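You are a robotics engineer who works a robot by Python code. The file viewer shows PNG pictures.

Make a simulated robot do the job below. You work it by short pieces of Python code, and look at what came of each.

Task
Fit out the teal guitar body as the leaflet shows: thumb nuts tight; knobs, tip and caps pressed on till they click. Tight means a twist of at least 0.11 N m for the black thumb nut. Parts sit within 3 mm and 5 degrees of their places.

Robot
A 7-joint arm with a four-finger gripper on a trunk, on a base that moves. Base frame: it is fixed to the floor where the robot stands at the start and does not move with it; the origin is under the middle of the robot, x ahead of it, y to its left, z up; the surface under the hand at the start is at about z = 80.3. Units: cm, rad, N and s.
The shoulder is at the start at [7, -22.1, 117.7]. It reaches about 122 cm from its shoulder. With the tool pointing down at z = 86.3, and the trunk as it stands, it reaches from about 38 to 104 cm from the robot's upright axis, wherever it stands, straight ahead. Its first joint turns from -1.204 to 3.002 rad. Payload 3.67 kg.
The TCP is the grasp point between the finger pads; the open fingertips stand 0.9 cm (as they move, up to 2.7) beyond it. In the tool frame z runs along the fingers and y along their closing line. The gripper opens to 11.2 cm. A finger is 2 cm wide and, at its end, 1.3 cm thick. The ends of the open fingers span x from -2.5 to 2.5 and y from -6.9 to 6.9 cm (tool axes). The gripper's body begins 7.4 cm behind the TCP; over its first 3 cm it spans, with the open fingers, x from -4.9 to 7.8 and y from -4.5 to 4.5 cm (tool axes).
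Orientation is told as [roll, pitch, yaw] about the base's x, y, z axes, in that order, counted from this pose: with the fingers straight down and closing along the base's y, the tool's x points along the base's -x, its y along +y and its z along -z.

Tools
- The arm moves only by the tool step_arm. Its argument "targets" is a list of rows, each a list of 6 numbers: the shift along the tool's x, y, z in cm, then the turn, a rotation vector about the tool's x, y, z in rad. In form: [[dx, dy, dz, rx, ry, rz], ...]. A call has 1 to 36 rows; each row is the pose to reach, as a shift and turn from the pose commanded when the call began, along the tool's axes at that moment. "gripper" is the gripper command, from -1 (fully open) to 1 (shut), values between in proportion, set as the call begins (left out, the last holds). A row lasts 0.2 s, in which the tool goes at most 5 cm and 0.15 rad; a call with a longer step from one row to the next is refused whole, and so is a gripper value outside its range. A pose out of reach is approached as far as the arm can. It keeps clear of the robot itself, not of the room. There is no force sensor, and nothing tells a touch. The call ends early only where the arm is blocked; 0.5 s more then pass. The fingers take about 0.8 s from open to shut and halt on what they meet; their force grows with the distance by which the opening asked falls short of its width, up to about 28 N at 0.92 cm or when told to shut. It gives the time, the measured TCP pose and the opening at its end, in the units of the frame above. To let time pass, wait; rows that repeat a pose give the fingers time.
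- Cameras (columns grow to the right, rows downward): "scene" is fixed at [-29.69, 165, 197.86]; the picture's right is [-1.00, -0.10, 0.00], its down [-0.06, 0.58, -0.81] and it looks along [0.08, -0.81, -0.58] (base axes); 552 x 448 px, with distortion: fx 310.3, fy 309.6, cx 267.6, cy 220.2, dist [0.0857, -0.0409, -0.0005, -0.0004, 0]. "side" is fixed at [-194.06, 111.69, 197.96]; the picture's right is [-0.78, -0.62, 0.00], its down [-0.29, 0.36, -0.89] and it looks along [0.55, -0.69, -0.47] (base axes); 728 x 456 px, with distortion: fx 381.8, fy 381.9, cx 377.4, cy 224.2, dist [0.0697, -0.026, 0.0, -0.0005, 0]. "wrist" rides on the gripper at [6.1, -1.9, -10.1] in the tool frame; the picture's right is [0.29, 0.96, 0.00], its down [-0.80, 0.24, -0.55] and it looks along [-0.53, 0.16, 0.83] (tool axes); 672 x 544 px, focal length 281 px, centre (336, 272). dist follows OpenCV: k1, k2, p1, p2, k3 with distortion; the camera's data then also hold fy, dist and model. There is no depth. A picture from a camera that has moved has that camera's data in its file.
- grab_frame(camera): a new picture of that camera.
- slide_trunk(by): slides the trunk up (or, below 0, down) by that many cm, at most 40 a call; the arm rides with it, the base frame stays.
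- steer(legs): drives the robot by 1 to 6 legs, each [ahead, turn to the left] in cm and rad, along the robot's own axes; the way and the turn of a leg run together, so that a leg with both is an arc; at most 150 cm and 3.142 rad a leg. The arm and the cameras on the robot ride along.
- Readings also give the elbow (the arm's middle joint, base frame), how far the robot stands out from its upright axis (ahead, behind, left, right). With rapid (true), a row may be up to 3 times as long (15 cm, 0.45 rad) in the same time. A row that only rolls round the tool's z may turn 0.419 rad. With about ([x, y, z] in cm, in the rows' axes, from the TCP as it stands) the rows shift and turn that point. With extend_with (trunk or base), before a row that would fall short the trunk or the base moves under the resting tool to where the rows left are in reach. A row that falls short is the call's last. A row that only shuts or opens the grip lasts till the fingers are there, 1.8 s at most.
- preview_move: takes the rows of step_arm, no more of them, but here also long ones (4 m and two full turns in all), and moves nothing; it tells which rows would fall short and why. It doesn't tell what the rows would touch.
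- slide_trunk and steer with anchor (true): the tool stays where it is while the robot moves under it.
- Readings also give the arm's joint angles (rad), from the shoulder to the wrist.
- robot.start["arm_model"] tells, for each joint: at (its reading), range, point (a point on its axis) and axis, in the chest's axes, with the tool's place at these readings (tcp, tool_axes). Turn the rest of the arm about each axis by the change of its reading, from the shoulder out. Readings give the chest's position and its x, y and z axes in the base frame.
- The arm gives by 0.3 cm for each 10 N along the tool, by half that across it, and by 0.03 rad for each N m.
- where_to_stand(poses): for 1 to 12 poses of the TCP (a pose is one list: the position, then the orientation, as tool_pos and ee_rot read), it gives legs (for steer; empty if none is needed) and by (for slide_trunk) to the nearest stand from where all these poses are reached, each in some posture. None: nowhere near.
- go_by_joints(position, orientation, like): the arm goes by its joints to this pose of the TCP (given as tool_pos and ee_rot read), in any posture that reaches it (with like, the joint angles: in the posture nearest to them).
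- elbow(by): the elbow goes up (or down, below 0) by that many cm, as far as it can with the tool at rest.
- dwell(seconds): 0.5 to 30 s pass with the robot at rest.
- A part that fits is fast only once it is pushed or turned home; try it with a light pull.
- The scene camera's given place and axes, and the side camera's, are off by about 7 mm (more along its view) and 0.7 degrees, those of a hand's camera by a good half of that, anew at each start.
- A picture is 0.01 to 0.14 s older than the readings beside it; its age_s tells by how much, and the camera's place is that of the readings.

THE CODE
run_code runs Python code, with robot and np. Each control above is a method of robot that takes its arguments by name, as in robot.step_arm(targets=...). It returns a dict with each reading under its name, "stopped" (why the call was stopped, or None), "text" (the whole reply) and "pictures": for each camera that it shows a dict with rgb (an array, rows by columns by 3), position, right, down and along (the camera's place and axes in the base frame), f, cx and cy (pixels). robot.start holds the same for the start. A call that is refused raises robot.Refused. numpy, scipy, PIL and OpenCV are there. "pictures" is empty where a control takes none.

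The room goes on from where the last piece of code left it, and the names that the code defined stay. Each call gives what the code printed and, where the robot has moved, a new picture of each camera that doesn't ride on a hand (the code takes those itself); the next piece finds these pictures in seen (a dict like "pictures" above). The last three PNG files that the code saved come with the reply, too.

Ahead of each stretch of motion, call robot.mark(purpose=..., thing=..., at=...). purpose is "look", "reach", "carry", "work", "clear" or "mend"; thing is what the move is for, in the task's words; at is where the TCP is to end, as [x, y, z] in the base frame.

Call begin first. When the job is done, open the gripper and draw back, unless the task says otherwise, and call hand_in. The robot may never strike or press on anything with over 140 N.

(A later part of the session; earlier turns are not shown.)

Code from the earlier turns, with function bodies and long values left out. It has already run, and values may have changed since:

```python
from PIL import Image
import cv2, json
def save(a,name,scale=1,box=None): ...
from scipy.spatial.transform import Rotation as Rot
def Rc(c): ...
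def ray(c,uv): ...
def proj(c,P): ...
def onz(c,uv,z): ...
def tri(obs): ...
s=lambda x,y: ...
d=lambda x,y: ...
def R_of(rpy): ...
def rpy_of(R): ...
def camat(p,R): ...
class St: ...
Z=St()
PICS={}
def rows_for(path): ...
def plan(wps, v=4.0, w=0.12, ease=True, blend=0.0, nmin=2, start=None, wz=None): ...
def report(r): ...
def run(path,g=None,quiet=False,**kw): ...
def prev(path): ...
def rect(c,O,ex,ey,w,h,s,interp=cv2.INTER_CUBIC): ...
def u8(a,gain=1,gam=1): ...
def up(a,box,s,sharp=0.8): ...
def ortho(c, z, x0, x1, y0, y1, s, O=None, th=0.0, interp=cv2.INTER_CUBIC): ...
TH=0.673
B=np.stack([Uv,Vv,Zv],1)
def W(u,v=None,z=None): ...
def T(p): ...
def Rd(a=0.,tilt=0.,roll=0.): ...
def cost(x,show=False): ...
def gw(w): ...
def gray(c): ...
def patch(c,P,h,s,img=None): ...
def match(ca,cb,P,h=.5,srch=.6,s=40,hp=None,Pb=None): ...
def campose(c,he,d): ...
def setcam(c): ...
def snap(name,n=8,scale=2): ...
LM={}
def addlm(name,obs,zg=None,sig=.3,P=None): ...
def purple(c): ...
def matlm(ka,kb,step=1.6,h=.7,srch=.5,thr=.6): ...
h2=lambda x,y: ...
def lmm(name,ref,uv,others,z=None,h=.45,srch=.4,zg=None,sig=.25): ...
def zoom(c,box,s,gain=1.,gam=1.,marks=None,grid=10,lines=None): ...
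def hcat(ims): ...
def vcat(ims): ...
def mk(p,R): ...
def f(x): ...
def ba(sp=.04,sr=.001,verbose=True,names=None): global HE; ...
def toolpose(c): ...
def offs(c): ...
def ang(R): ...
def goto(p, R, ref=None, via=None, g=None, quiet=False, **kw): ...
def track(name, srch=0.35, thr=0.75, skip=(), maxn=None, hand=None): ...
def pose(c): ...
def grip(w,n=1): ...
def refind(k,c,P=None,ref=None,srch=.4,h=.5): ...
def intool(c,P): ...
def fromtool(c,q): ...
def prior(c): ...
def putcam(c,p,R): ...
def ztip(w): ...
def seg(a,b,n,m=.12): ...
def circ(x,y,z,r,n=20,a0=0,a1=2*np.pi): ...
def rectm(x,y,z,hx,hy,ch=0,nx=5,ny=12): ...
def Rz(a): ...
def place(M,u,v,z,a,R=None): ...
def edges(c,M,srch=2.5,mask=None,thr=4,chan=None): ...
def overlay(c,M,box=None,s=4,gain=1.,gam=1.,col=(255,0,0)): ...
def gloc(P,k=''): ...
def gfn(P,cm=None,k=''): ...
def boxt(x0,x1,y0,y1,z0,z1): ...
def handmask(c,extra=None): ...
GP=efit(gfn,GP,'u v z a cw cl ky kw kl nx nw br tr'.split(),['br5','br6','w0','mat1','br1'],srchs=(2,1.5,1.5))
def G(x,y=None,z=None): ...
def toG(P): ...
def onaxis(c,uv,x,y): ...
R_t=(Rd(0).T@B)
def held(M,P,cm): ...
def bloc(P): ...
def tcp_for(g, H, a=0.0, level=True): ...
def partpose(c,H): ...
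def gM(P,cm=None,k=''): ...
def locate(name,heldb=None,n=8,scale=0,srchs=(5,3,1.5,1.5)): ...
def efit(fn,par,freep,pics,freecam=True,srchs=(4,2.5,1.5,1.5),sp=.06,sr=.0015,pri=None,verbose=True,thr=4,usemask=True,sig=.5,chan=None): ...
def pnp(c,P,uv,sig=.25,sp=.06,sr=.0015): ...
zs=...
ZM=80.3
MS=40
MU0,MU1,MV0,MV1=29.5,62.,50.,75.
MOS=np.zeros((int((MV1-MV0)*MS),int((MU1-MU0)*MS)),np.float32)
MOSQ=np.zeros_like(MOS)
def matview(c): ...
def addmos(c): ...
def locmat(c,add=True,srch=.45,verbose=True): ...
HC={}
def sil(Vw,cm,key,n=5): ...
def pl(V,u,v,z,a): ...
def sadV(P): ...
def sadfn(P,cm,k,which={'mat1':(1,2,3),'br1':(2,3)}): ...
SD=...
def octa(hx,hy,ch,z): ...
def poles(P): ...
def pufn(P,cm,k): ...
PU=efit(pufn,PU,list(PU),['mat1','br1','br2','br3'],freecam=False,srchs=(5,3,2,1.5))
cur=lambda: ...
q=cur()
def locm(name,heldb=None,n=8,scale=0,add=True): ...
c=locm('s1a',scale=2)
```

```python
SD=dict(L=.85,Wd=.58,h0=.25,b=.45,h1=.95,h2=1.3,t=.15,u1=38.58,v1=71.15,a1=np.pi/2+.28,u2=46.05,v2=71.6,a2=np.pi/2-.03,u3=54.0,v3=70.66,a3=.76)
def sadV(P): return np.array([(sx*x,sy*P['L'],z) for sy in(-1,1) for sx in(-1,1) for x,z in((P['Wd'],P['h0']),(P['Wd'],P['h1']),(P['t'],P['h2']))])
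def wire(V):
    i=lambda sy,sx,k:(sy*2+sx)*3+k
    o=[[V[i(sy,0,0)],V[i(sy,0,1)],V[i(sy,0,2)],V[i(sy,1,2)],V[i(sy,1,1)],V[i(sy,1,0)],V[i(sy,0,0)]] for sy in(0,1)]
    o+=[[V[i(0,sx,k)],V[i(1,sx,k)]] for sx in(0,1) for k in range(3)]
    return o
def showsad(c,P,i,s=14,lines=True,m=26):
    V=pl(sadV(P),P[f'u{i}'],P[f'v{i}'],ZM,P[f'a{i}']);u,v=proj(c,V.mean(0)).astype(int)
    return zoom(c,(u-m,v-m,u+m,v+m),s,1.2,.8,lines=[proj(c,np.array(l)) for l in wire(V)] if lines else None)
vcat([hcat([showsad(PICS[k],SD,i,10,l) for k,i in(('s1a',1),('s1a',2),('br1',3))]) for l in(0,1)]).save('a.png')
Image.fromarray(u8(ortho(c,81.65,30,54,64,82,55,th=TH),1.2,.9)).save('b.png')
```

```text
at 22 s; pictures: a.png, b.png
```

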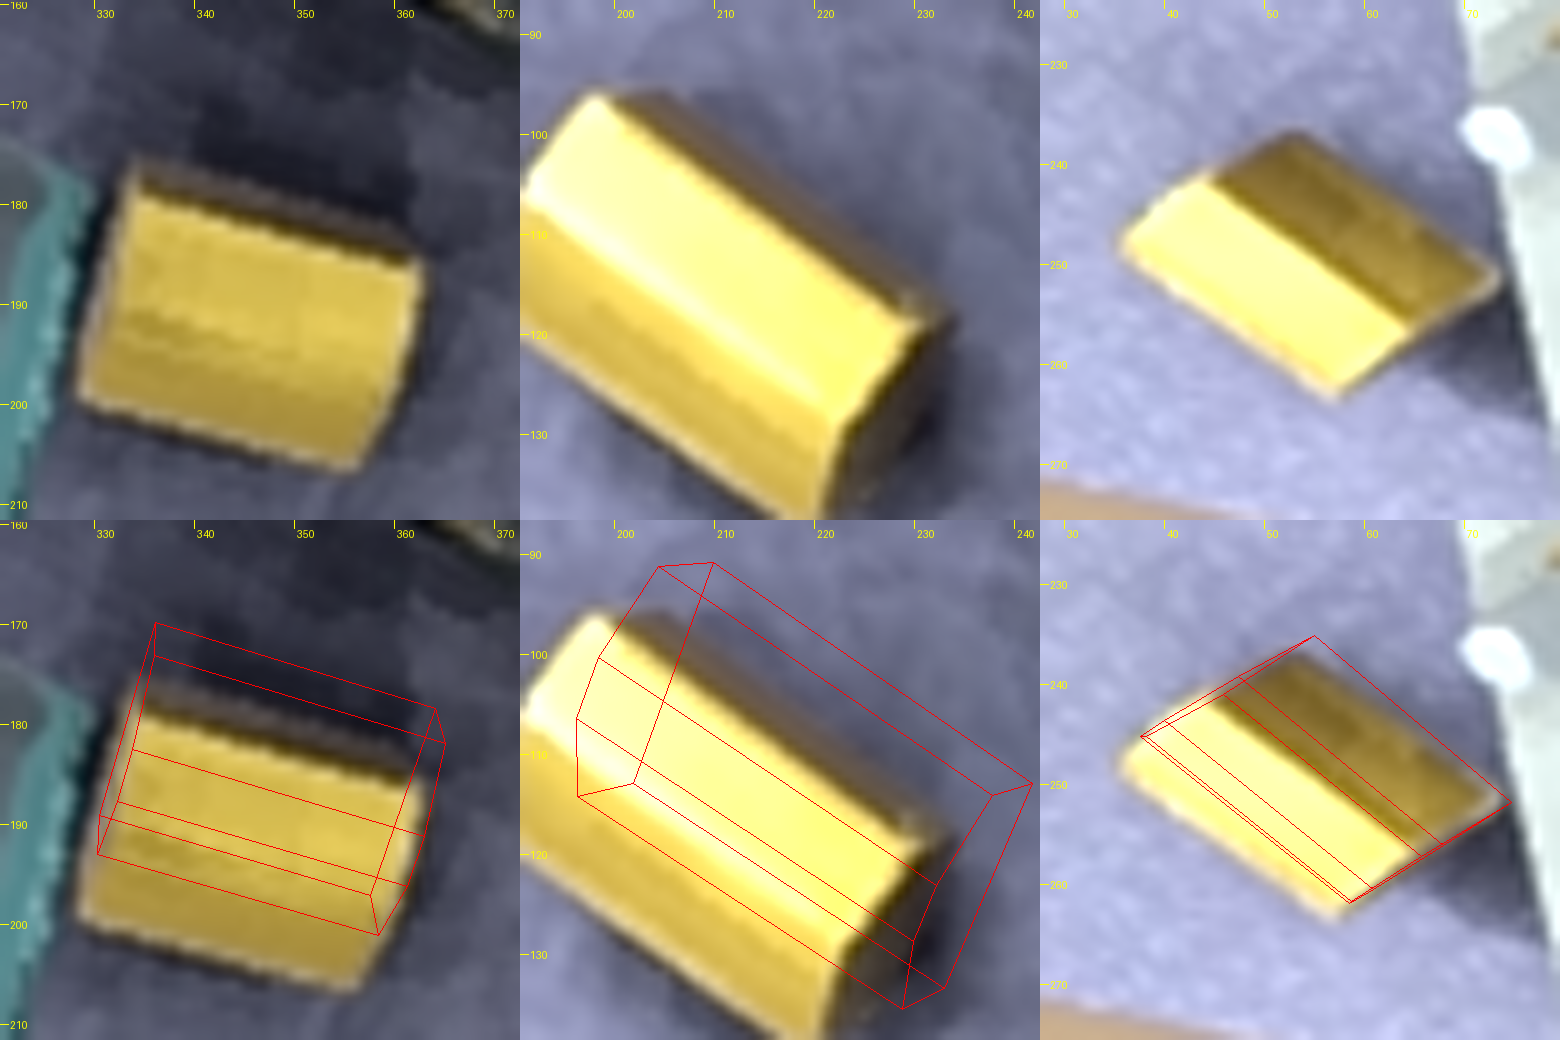

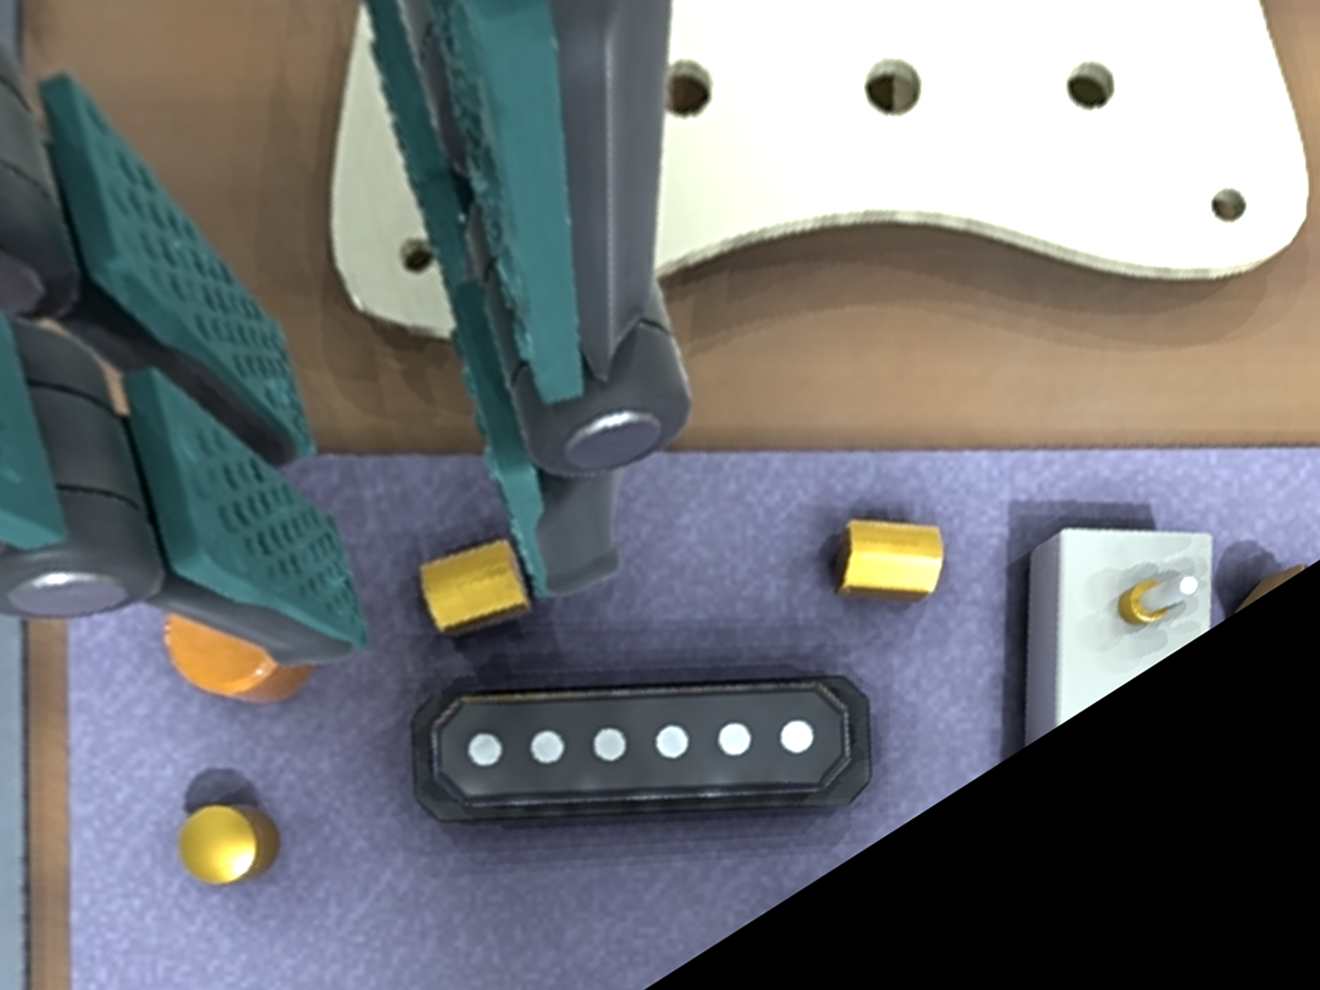

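```python
def roof(P):
    L,Wd,h1,h2,t=[P[k] for k in('L','Wd','h1','h2','t')]
    return np.concatenate([seg((sx*Wd,-L,h1),(sx*Wd,L,h1),7) for sx in(-1,1)]+[seg((sx*Wd,sy*L,h1),(sx*t,sy*L,h2),3,.08) for sx in(-1,1) for sy in(-1,1)])
def roofvis(P,cm,u,v,a):
    M=place(roof(P),u,v,ZM,a);return M
SD.update(v1=71.35,v2=71.83,u2=46.15,u1=38.55,v3=70.8,u3=54.05,h1=1.0,h2=1.3)
def sadfn(P,cm,k,which={'mat1':(1,2,3),'s1a':(1,2)}):
    return np.concatenate([place(roof(P),P[f'u{i}'],P[f'v{i}'],ZM,P[f'a{i}']) for i in which[k]])
SD=efit(sadfn,SD,[k for k in SD if k not in('h0','b','t')],['mat1','s1a'],freecam=False,srchs=(3,2,1.5,1.5),pri=dict(h2=.1),usemask=False,chan=gray)
vcat([hcat([showsad(PICS[k],SD,i,9,1) for k,i in ks]) for ks in((('s1a',1),('s1a',2),('br1',3)),(('br1',2),('mat1',2),('mat1',3)))]).save('a.png')
```

```text
L=0.854(0.007) Wd=0.614(0.006) h1=0.890(0.083) h2=1.280(0.068) u1=38.507(0.017) v1=71.522(0.024) a1=1.867(0.013) u2=46.317(0.019) v2=72.043(0.025) a2=1.501(0.011) u3=54.254(0.031) v3=70.965(0.028) a3=0.855(0.032)
   mat1 n 78 med|e| 0.1 inl 74
   s1a n 52 med|e| 0.1 inl 49
at 22 s; pictures: a.png
```

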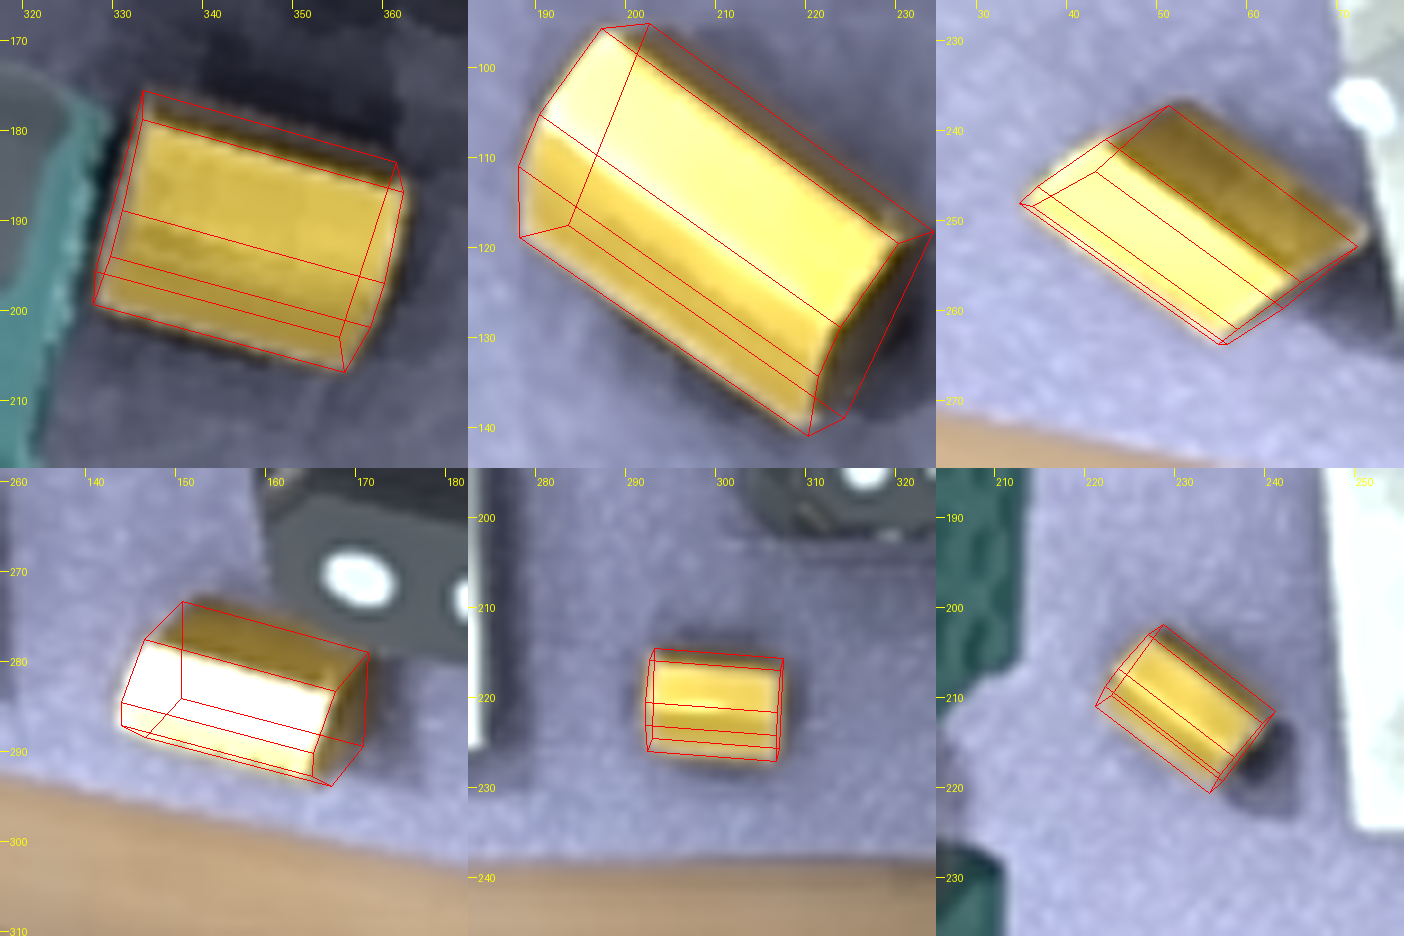

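```python
def down(p,R,ref=None,k=.5,g=None,v=1.2,slow=2):
    # final approach: the last rows are short so that the arm settles
    dp,dR=offs(ref) if ref is not None else (np.zeros(3),np.eye(3))
    dR=Rot.from_rotvec(k*Rot.from_matrix(dR).as_rotvec()).as_matrix()
    pt,Rt=W(p)-k*dp,dR.T@R
    d=np.linalg.norm(pt-Z.p);e=min(.3,d/3)
    pm=pt+np.array([0,0,e])*np.sign(Z.p[2]-pt[2])
    path=plan([(pm,Rt)],v=v)+[(pm+(pt-pm)*t,Rt) for t in([.7,1.] if slow==2 else [1.])]
    return run(path,g=g)
r=down([38.16,72.67,83.62],Rd(.296),c)
c=locm('s1b')
zoom(c,(260,130,440,330),5,1.2,.8).save('a.png')
```

```text
t 23.3 pos [80.68 15.45 83.62] rot [-0.001, -0.003, 0.97] w 2.53 | err [ 0.065 -0.076 -0.07 ] [ 0.003 -0.002 -0.   ] stopped None
   mat n 174 med 0.04 d [-0.024 -0.079 -0.008] [ 1.9 -0.6 -1.2] sd [0.005 0.008 0.002]
true [38.134 72.708 83.662] ang [ 0.296 -0.006 -0.003] off [ 0.025 -0.007 -0.027] [ 6.982  0.525 -1.136] w 2.53
at 23 s; pictures: scene, side, a.png
```

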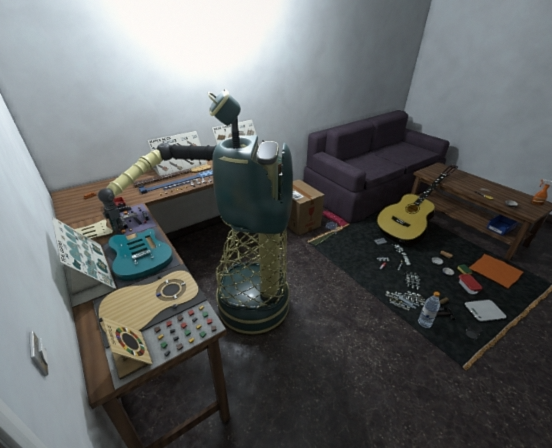

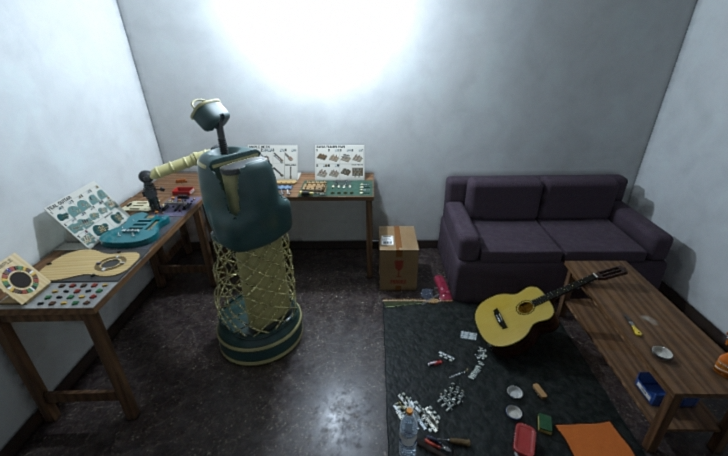

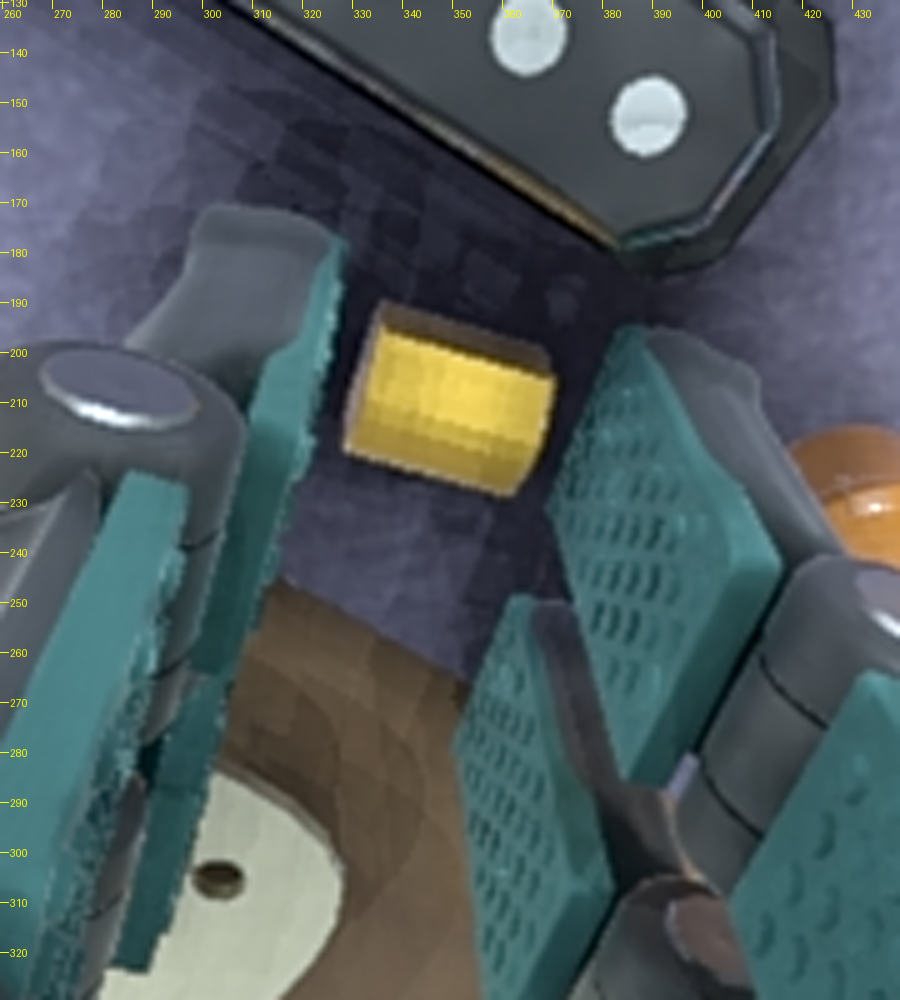

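```python
def sadfn(P,cm,k,which={'mat1':(1,2,3),'s1a':(1,2),'s1b':(1,2)}):
    return np.concatenate([place(roof(P),P[f'u{i}'],P[f'v{i}'],ZM,P[f'a{i}']) for i in which[k]])
SD=efit(sadfn,SD,[k for k in SD if k not in('h0','b','t')],['mat1','s1a','s1b'],freecam=False,srchs=(3,2,1.5,1.5),pri=dict(h2=.1),usemask=False,chan=gray)
r=grip(1.05)
c=locm('s1c',add=False)
S_=dict(u=SD['u1'],v=SD['v1'],a=SD['a1'])
S_=efit(lambda P,cm,k:place(roof(SD),P['u'],P['v'],ZM,P['a']),S_,list(S_),['s1c'],freecam=False,srchs=(3,2,1.5),usemask=False,chan=gray)
def hold_from(c,u,v,z,a,a_part=None):
    p,R=toolpose(c);t=(R@R_t).T@(W(u,v,z)-p);rv=Rot.from_matrix((R@R_t).T@B@Rz(a)).as_rotvec()
    return dict(x=t[0],y=t[1],h=t[2],rx=rv[0],ry=rv[1],rz=rv[2])
HS=hold_from(c,S_['u'],S_['v'],ZM,S_['a']);print(HS)
overlay(c,held(roof(SD),HS,c),(260,130,440,330),5,1.2,.8).save('a.png')
```

```text
L=0.844(0.004) Wd=0.613(0.004) h1=0.939(0.046) h2=1.294(0.046) u1=38.501(0.012) v1=71.508(0.015) a1=1.864(0.009) u2=46.315(0.014) v2=72.027(0.016) a2=1.495(0.007) u3=54.240(0.023) v3=70.952(0.022) a3=0.858(0.033)
   mat1 n 78 med|e| 0.13 inl 74
   s1a n 50 med|e| 0.11 inl 46
   s1b n 51 med|e| 0.08 inl 50
t 24.1 pos [80.71 15.43 83.62] rot [-0.001, -0.003, 0.97] w 1.72 | err [ 0.095 -0.096 -0.07 ] [ 0.003 -0.002 -0.   ] stopped None
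   mat n 177 med 0.04 d [-0.03  -0.068 -0.02 ] [ 1.6 -0.6 -1.3] sd [0.005 0.008 0.002]
true [38.163 72.727 83.648] ang [ 0.296 -0.005 -0.003] off [ 0.054  0.012 -0.042] [ 6.248  0.757 -1.071] w 1.72
u=38.560(0.010) v=71.533(0.007) a=1.858(0.014)
   s1c n 21 med|e| 0.13 inl 20
{'x': np.float64(0.022650525732167734), 'y': np.float64(-1.2757730168936074), 'h': np.float64(-3.341064741114838), 'rx': np.float64(-0.0021754574723404437), 'ry': np.float64(0.006245245499658587), 'rz': np.float64(1.562101612915133)}
at 24 s; pictures: scene, side, a.png
```

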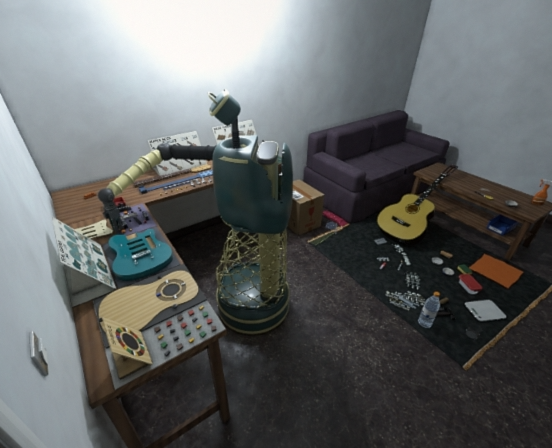

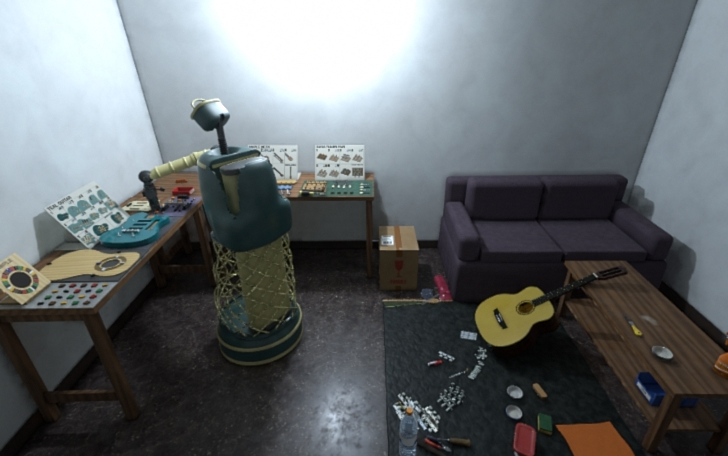

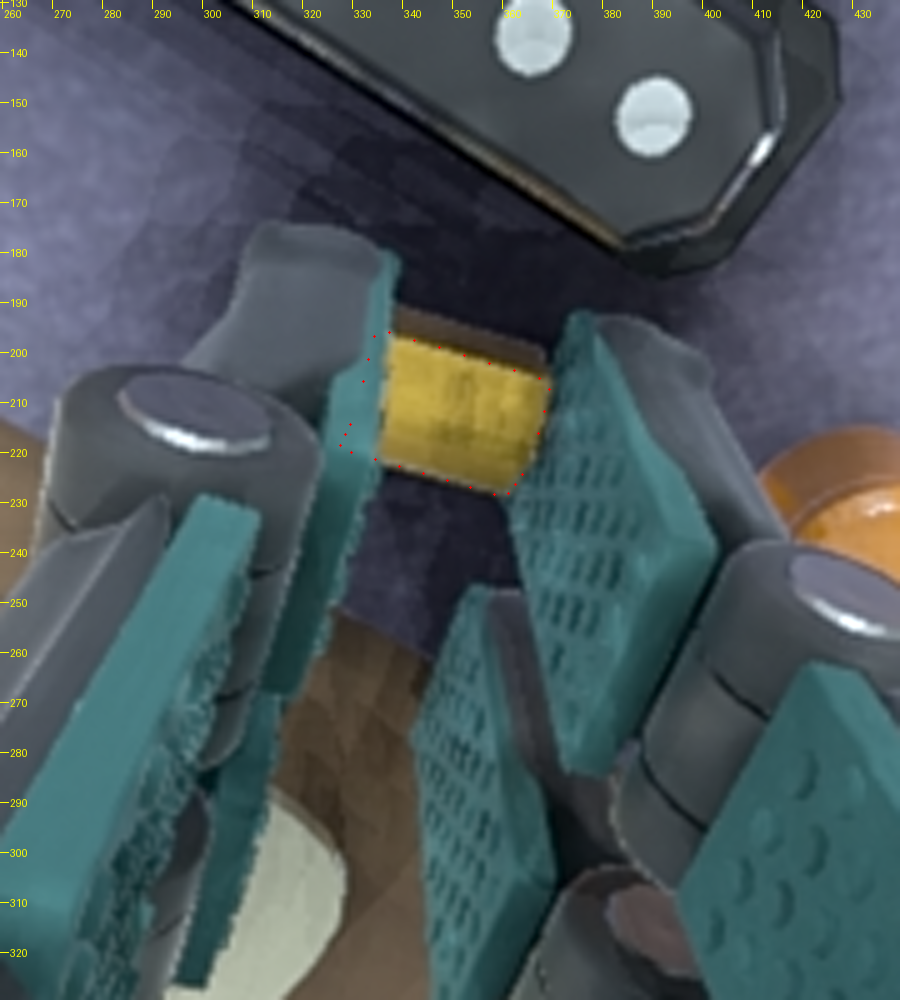

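```python
def slerp(Ra,Rb,t): return Ra@Rot.from_rotvec(t*Rot.from_matrix(Ra.T@Rb).as_rotvec()).as_matrix()
def arc(p,a1,zc,up=2.5,dn=1.5,g=None,v=4.0,w=.135,tail=True,mid=None,R1=None,go=True):
    # lift, cross at height zc and come down on p; the hand turns (yaw a1, unwrapped) on the way
    q=cur();p=np.array(p,float);a0=Z.a;R0_=Z.R;R1=Rd(a1) if R1 is None else R1
    d=p[:2]-q[:2];L=np.linalg.norm(d);e=d/max(L,1e-6);s=min(3.,L/3)
    pts=[q,np.r_[q[:2],min(zc,q[2]+up)],np.r_[q[:2]+e*s*min(1,max(0,zc-q[2]-up)/2),zc]]+([np.array(mid,float)] if mid is not None else [])+[np.r_[p[:2]-e*s*min(1,max(0,zc-p[2]-dn)/2),zc],np.r_[p[:2],min(zc,p[2]+dn)],p]
    P=np.array(pts);S=np.r_[0,np.cumsum(np.linalg.norm(np.diff(P,axis=0),axis=1)+1e-6)]
    ss=np.linspace(0,S[-1],400);Q=np.stack([np.interp(ss,S,P[:,k]) for k in range(3)],1)
    # round the corners
    Qs=Q.copy()
    for i,t in enumerate(ss):
        b=min(2.0,max(0,t-.45*up),max(0,S[-1]-t-.45*dn));u=t+np.linspace(-b,b,9);Qs[i]=[np.interp(u,S,P[:,k]).mean() for k in range(3)]
    fr=np.clip((ss-.7*S[1])/max(1e-6,S[-2]+.3*(S[-1]-S[-2])-.7*S[1]),0,1);fr=.6*fr+.4*(3*fr**2-2*fr**3)
    Ea=Rd(a0).T@R0_;Eb=Rd(a1).T@R1
    vv=np.minimum(v,np.minimum(1.3+.75*ss,.9+.55*(S[-1]-ss)))
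    dt=np.maximum(np.linalg.norm(np.diff(Qs,axis=0),axis=1)/vv[1:],np.diff(fr)*(abs(a1-a0)+np.linalg.norm(Rot.from_matrix(Ea.T@Eb).as_rotvec()))/w);tt=np.r_[0,np.cumsum(dt+1e-9)]
    n=int(np.ceil(tt[-1]));path=[]
    for t in np.arange(1,n+1)/n*tt[-1]:
        f=np.interp(t,tt,fr);path.append((W(np.array([np.interp(t,tt,Qs[:,k]) for k in range(3)])),Rd(a0+(a1-a0)*f)@slerp(Ea,Eb,f)))
    if tail: path=path[:-1]+[(path[-1][0]*.75+path[-2][0]*.25,path[-1][1]),path[-1]]
    if not go: return path
    r=run(path,g=g);Z.a=a1;return r
Z.a=.296
p,R=tcp_for([-10,0,1.6+.3],HS,0);print(p,ang(R))
path=arc(p,ang(R)[0],91.3,up=3.5,R1=R,go=False);print(len(path));prev(path)
robot.mark(purpose='carry',thing='saddle',at=list(map(float,W(p-[0,0,.9]))))
r=arc(p,ang(R)[0],91.3,up=3.5,R1=R)
GM=gloc(GP)[:-80];GM=np.r_[GM,gloc(GP)[-40:]]
c=locate('s1d',[boxt(.6,1.95,-.9,.9,2,3.4)],scale=2)
print(partpose(c,HS))
```

```text
[ 1.377 67.71  89.48 ] [-1.553 -0.005 -0.003]
18
every row is in reach
t 28.0 pos [53.81 41.12 89.4 ] rot [-0.003, -0.004, -0.876] w 1.72 | err [ 0.005 -0.009 -0.08 ] [0.001 0.001 0.004] stopped None
   s1d n 89 med|e| 0.13 inl 86 d [-0.031  0.056  0.035] [ 1.2  0.  -0.9] sd [0.017 0.018 0.014]
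true [ 1.363 67.743 89.458] ang [-1.55  -0.005 -0.002] off [-0.014  0.033 -0.022] [0.467 0.428 3.344] w 1.72
(array([-10.015,   0.03 ,   1.879]), array([0.   , 0.   , 0.003]))
at 28 s; pictures: scene, side, s1d.png
```

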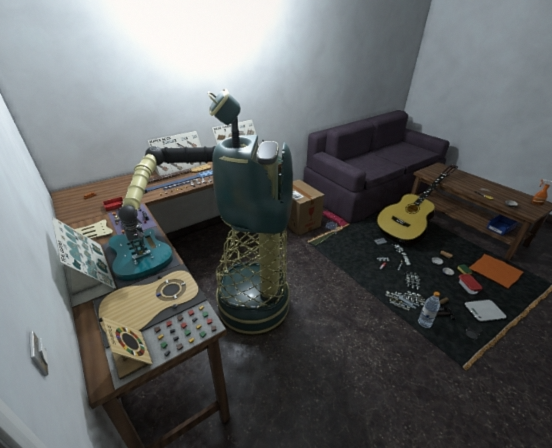

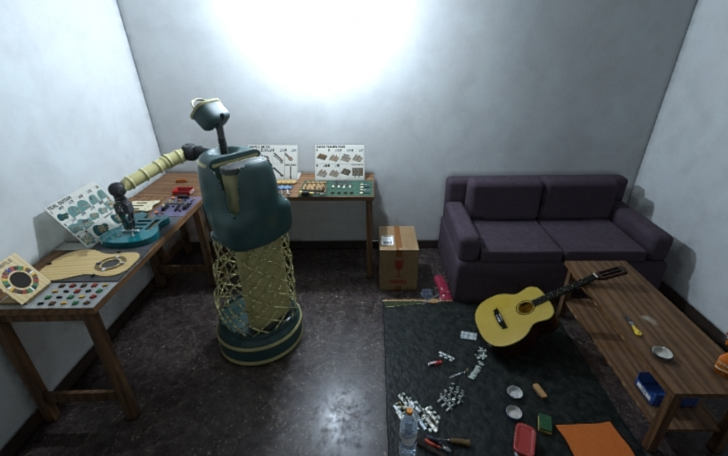

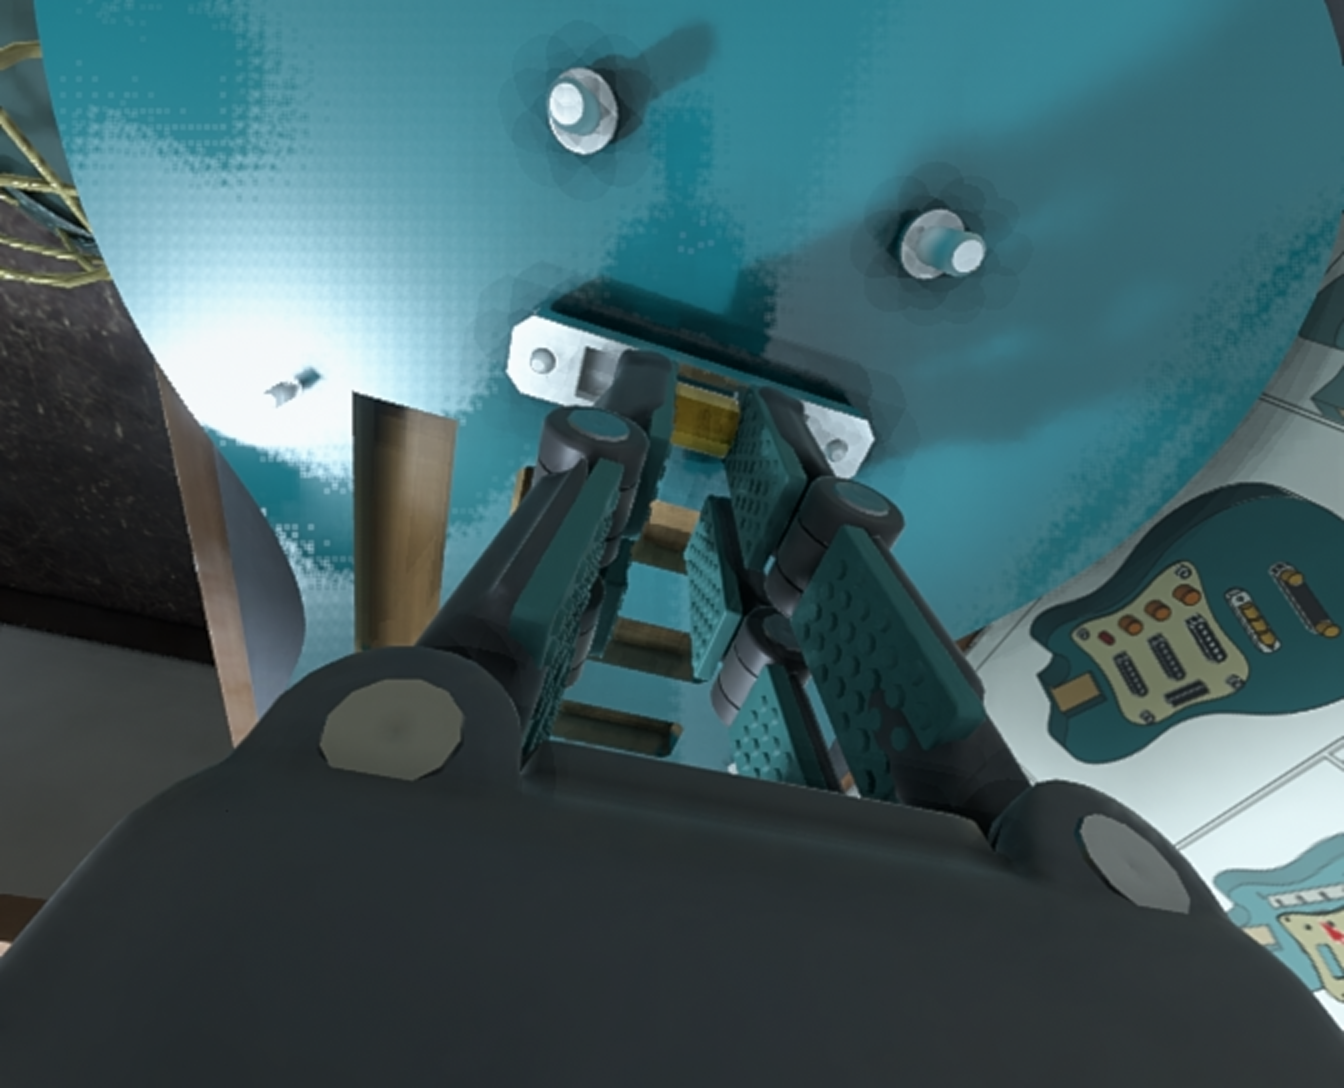

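```python
def gpl(M,x,y,z,a=0.):
    Q=B@Rz(GP['a']+a);return np.c_[M[:,:3]@Q.T+G(x,y,z),M[:,3:]@Q.T]
def bloc2(P): return np.r_[rectm(0,0,0,.96,4.705,.4,5,24),*[rectm(0,k*2.08,0,.64,.91,0,4,5) for k in(-1,0,1)]]
BG=dict(x=-10,y=0,z=1.6,a=0)
BG=efit(lambda P,cm,k:gpl(bloc2(P),P['x'],P['y'],P['z'],P['a']),BG,list(BG),['s1d'],freecam=False,srchs=(2.5,1.5,1.5))
H2=efit(lambda P,cm,k:held(roof(SD),P,cm),HS,['x','y','rz'],['s1d'],freecam=False,srchs=(2,1.5),usemask=False,chan=gray)
print(partpose(c,H2))
M=np.r_[gpl(bloc2(0),*BG.values()),held(roof(SD),H2,c)]
vcat([overlay(c,M,(245,140,445,250),8,1.3,.8),zoom(c,(245,140,445,250),8,1.1,.9)]).save('a.png')
```

```text
x=-10.029(0.011) y=0.028(0.008) z=1.583(0.028) a=0.001(0.002)
   s1d n 29 med|e| 0.08 inl 29
x=0.020(0.011) y=-1.265(0.007) rz=1.566(0.015)
   s1d n 19 med|e| 0.13 inl 18
(array([-10.004,   0.033,   1.879]), array([0.   , 0.   , 0.007]))
at 28 s; pictures: a.png
```

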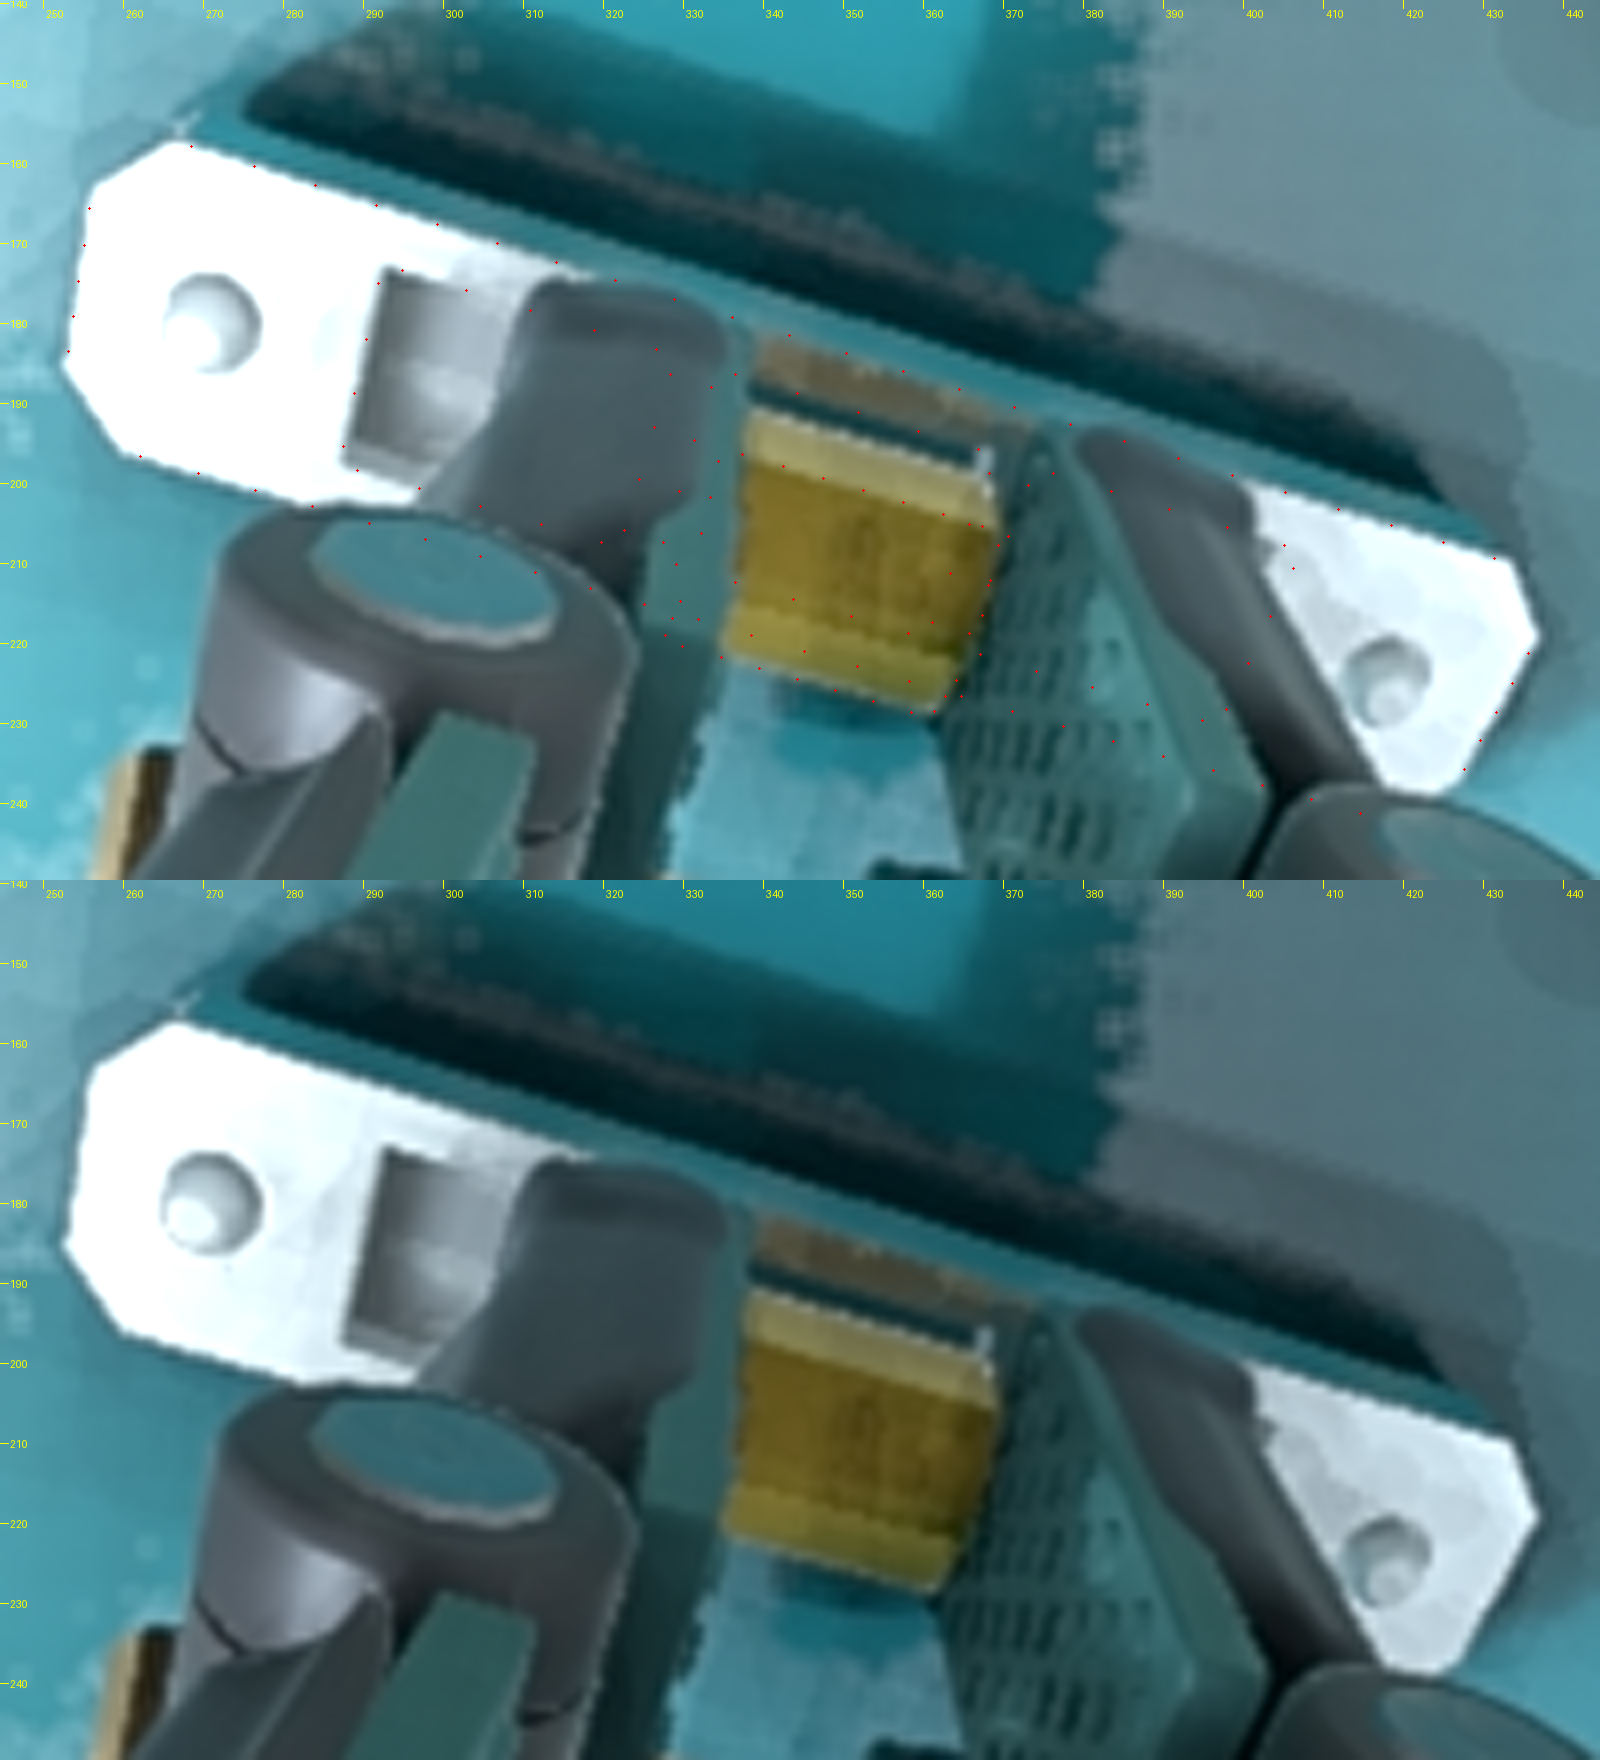

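```python
p,R=tcp_for([BG['x'],BG['y'],1.08],H2,0)
r=goto(p,R,c,v=.35)
c=locate('s1e',[boxt(.6,1.95,-.9,.9,2,3.4)])
H3=efit(lambda P,cm,k:held(roof(SD),P,cm),H2,['x','y','rz'],['s1e'],freecam=False,srchs=(2,1.5),usemask=False,chan=gray)
print(partpose(c,H3))
zoom(c,(245,140,445,250),8,1.2,.8).save('a.png')
```

```text
t 29.0 pos [53.89 41.21 88.68] rot [-0.001, -0.003, -0.884] w 1.72 | err [ 0.111  0.068 -0.001] [0.003 0.    0.003] stopped None
   s1e n 87 med|e| 0.12 inl 84 d [ 0.004 -0.048  0.067] [-0.   0.1 -1.3] sd [0.016 0.017 0.013]
true [ 1.433 67.754 88.723] ang [-1.558 -0.005 -0.002] off [0.082 0.057 0.042] [1.14  0.639 1.929] w 1.72
x=0.017(0.011) y=-1.275(0.011) rz=1.495(0.021)
   s1e n 17 med|e| 0.2 inl 12
(array([-9.945,  0.058,  1.144]), array([ 0.001,  0.   , -0.072]))
at 29 s; pictures: scene, side, a.png
```

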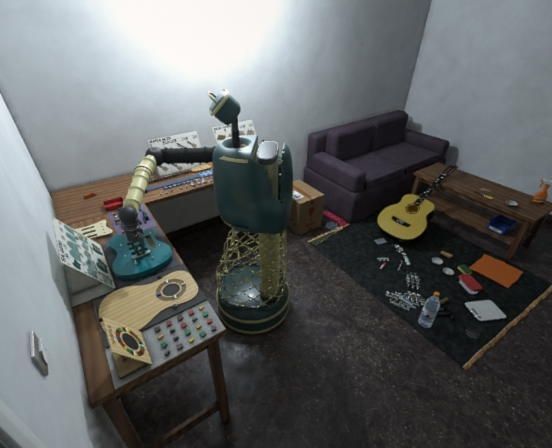

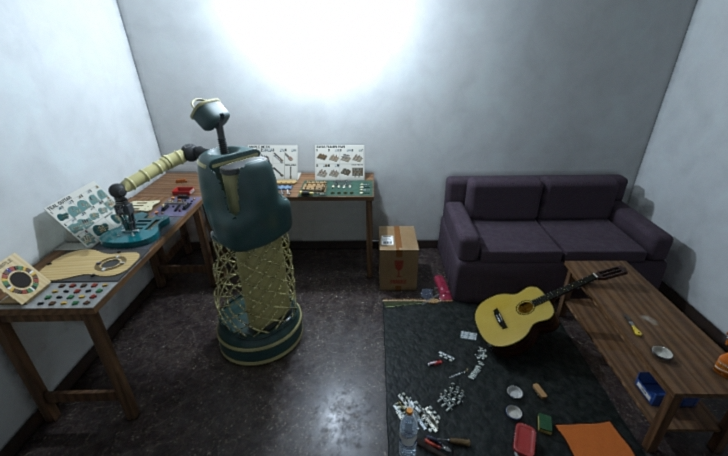

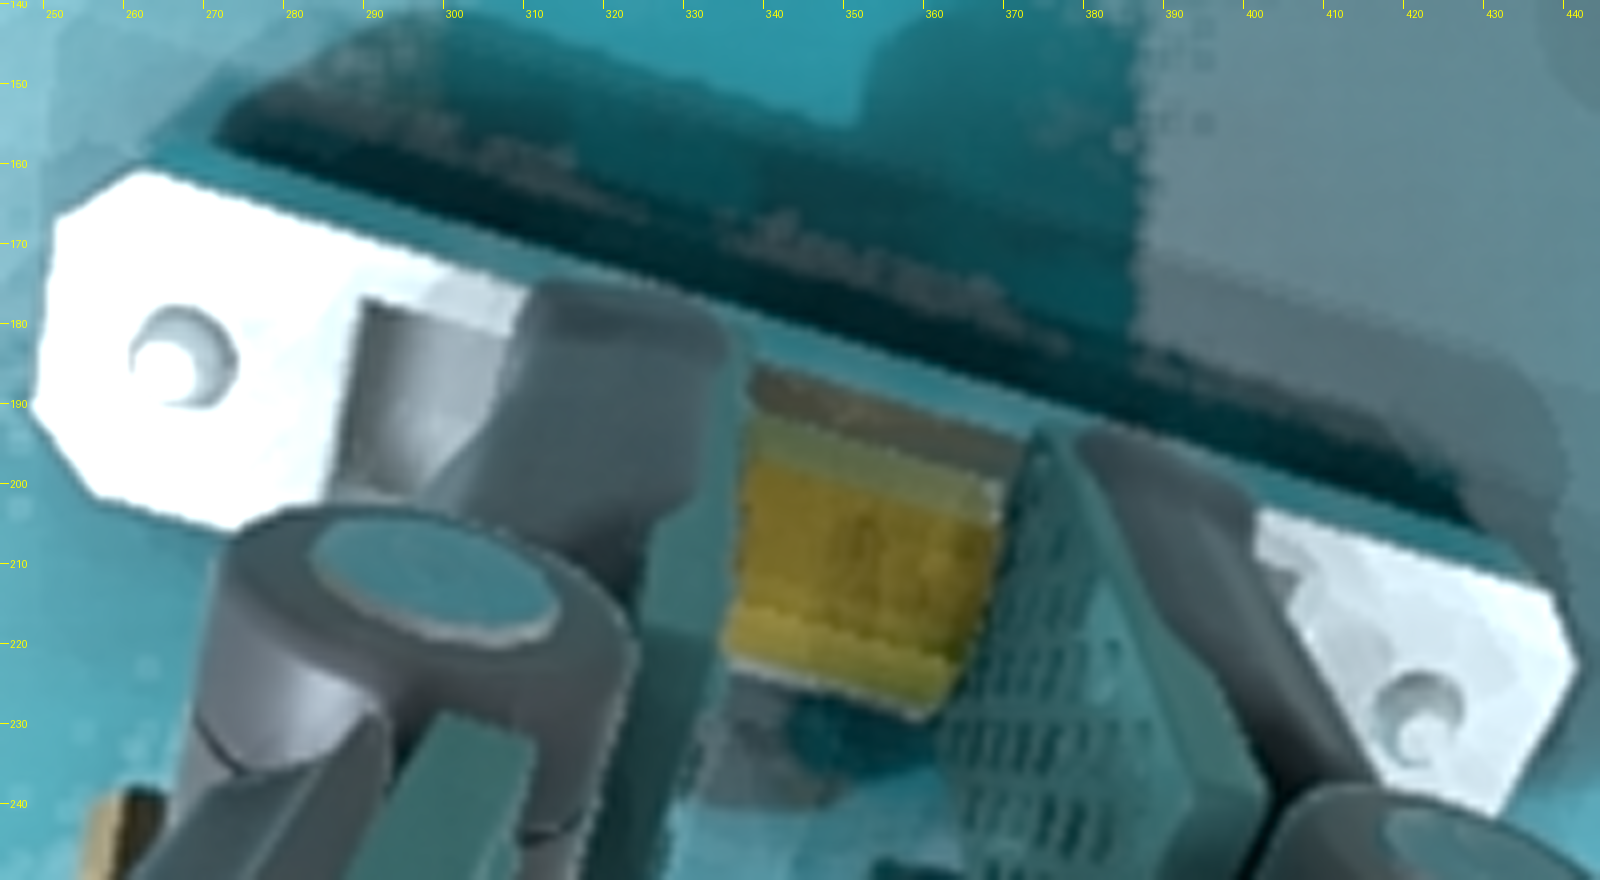

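```python
robot.mark(purpose='clear',thing='saddle',at=list(map(float,Z.p+[0,0,2.5])))
r=grip(2.2)
c=locate('s1f',[])
S_=dict(x=-10,y=0,z=1.14,a=0)
S_=efit(lambda P,cm,k:gpl(roof(SD),P['x'],P['y'],P['z'],P['a']),S_,list(S_),['s1f'],freecam=False,srchs=(2,1.5),usemask=False,chan=gray)
BG=efit(lambda P,cm,k:gpl(bloc2(P),P['x'],P['y'],P['z'],P['a']),BG,list(BG),['s1f'],freecam=False,srchs=(2.5,1.5,1.5))
zoom(c,(245,140,445,250),8,1.2,.8).save('a.png')
robot.mark(purpose='reach',thing='saddle',at=list(map(float,W(44.82,72.14,83.48))))
r=arc([44.8,72.2,87.0],-1.647,90.8,up=1.6,dn=1,tail=False)
c=locm('s2a',scale=2)
```

```text
t 29.6 pos [53.92 41.2  88.65] rot [-0.001, -0.003, -0.884] w 2.24 | err [ 0.141  0.058 -0.031] [0.003 0.    0.003] stopped None
   s1f n 91 med|e| 0.11 inl 90 d [ 0.008 -0.055  0.064] [-0.1  0.1 -1.2] sd [0.016 0.017 0.013]
true [ 1.46  67.761 88.693] ang [-1.558 -0.005 -0.002] off [0.109 0.064 0.012] [0.79  0.991 2.009] w 2.24
x=-10.130(0.037) y=-0.094(0.017) z=1.738(0.092) a=-0.014(0.016)
   s1f n 22 med|e| 0.19 inl 21
x=-9.999(0.011) y=0.038(0.008) z=1.568(0.028) a=0.005(0.002)
   s1f n 38 med|e| 0.12 inl 36
t 33.0 pos [84.76 10.07 86.79] rot [-0.003, 0.001, -0.971] w 2.24 | err [ 0.377  0.097 -0.21 ] [-0.001  0.003  0.003] stopped None
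   mat n 301 med 0.14 d [-0.028 -0.038  0.06 ] [-1.7 -0.6  0. ] sd [0.007 0.004 0.005]
true [44.969 72.422 86.788] ang [-1.643 -0.002 -0.004] off [ 0.169  0.222 -0.212] [-3.654 -1.444  4.175] w 2.24
at 33 s; pictures: scene, side, a.png, s2a.png
```

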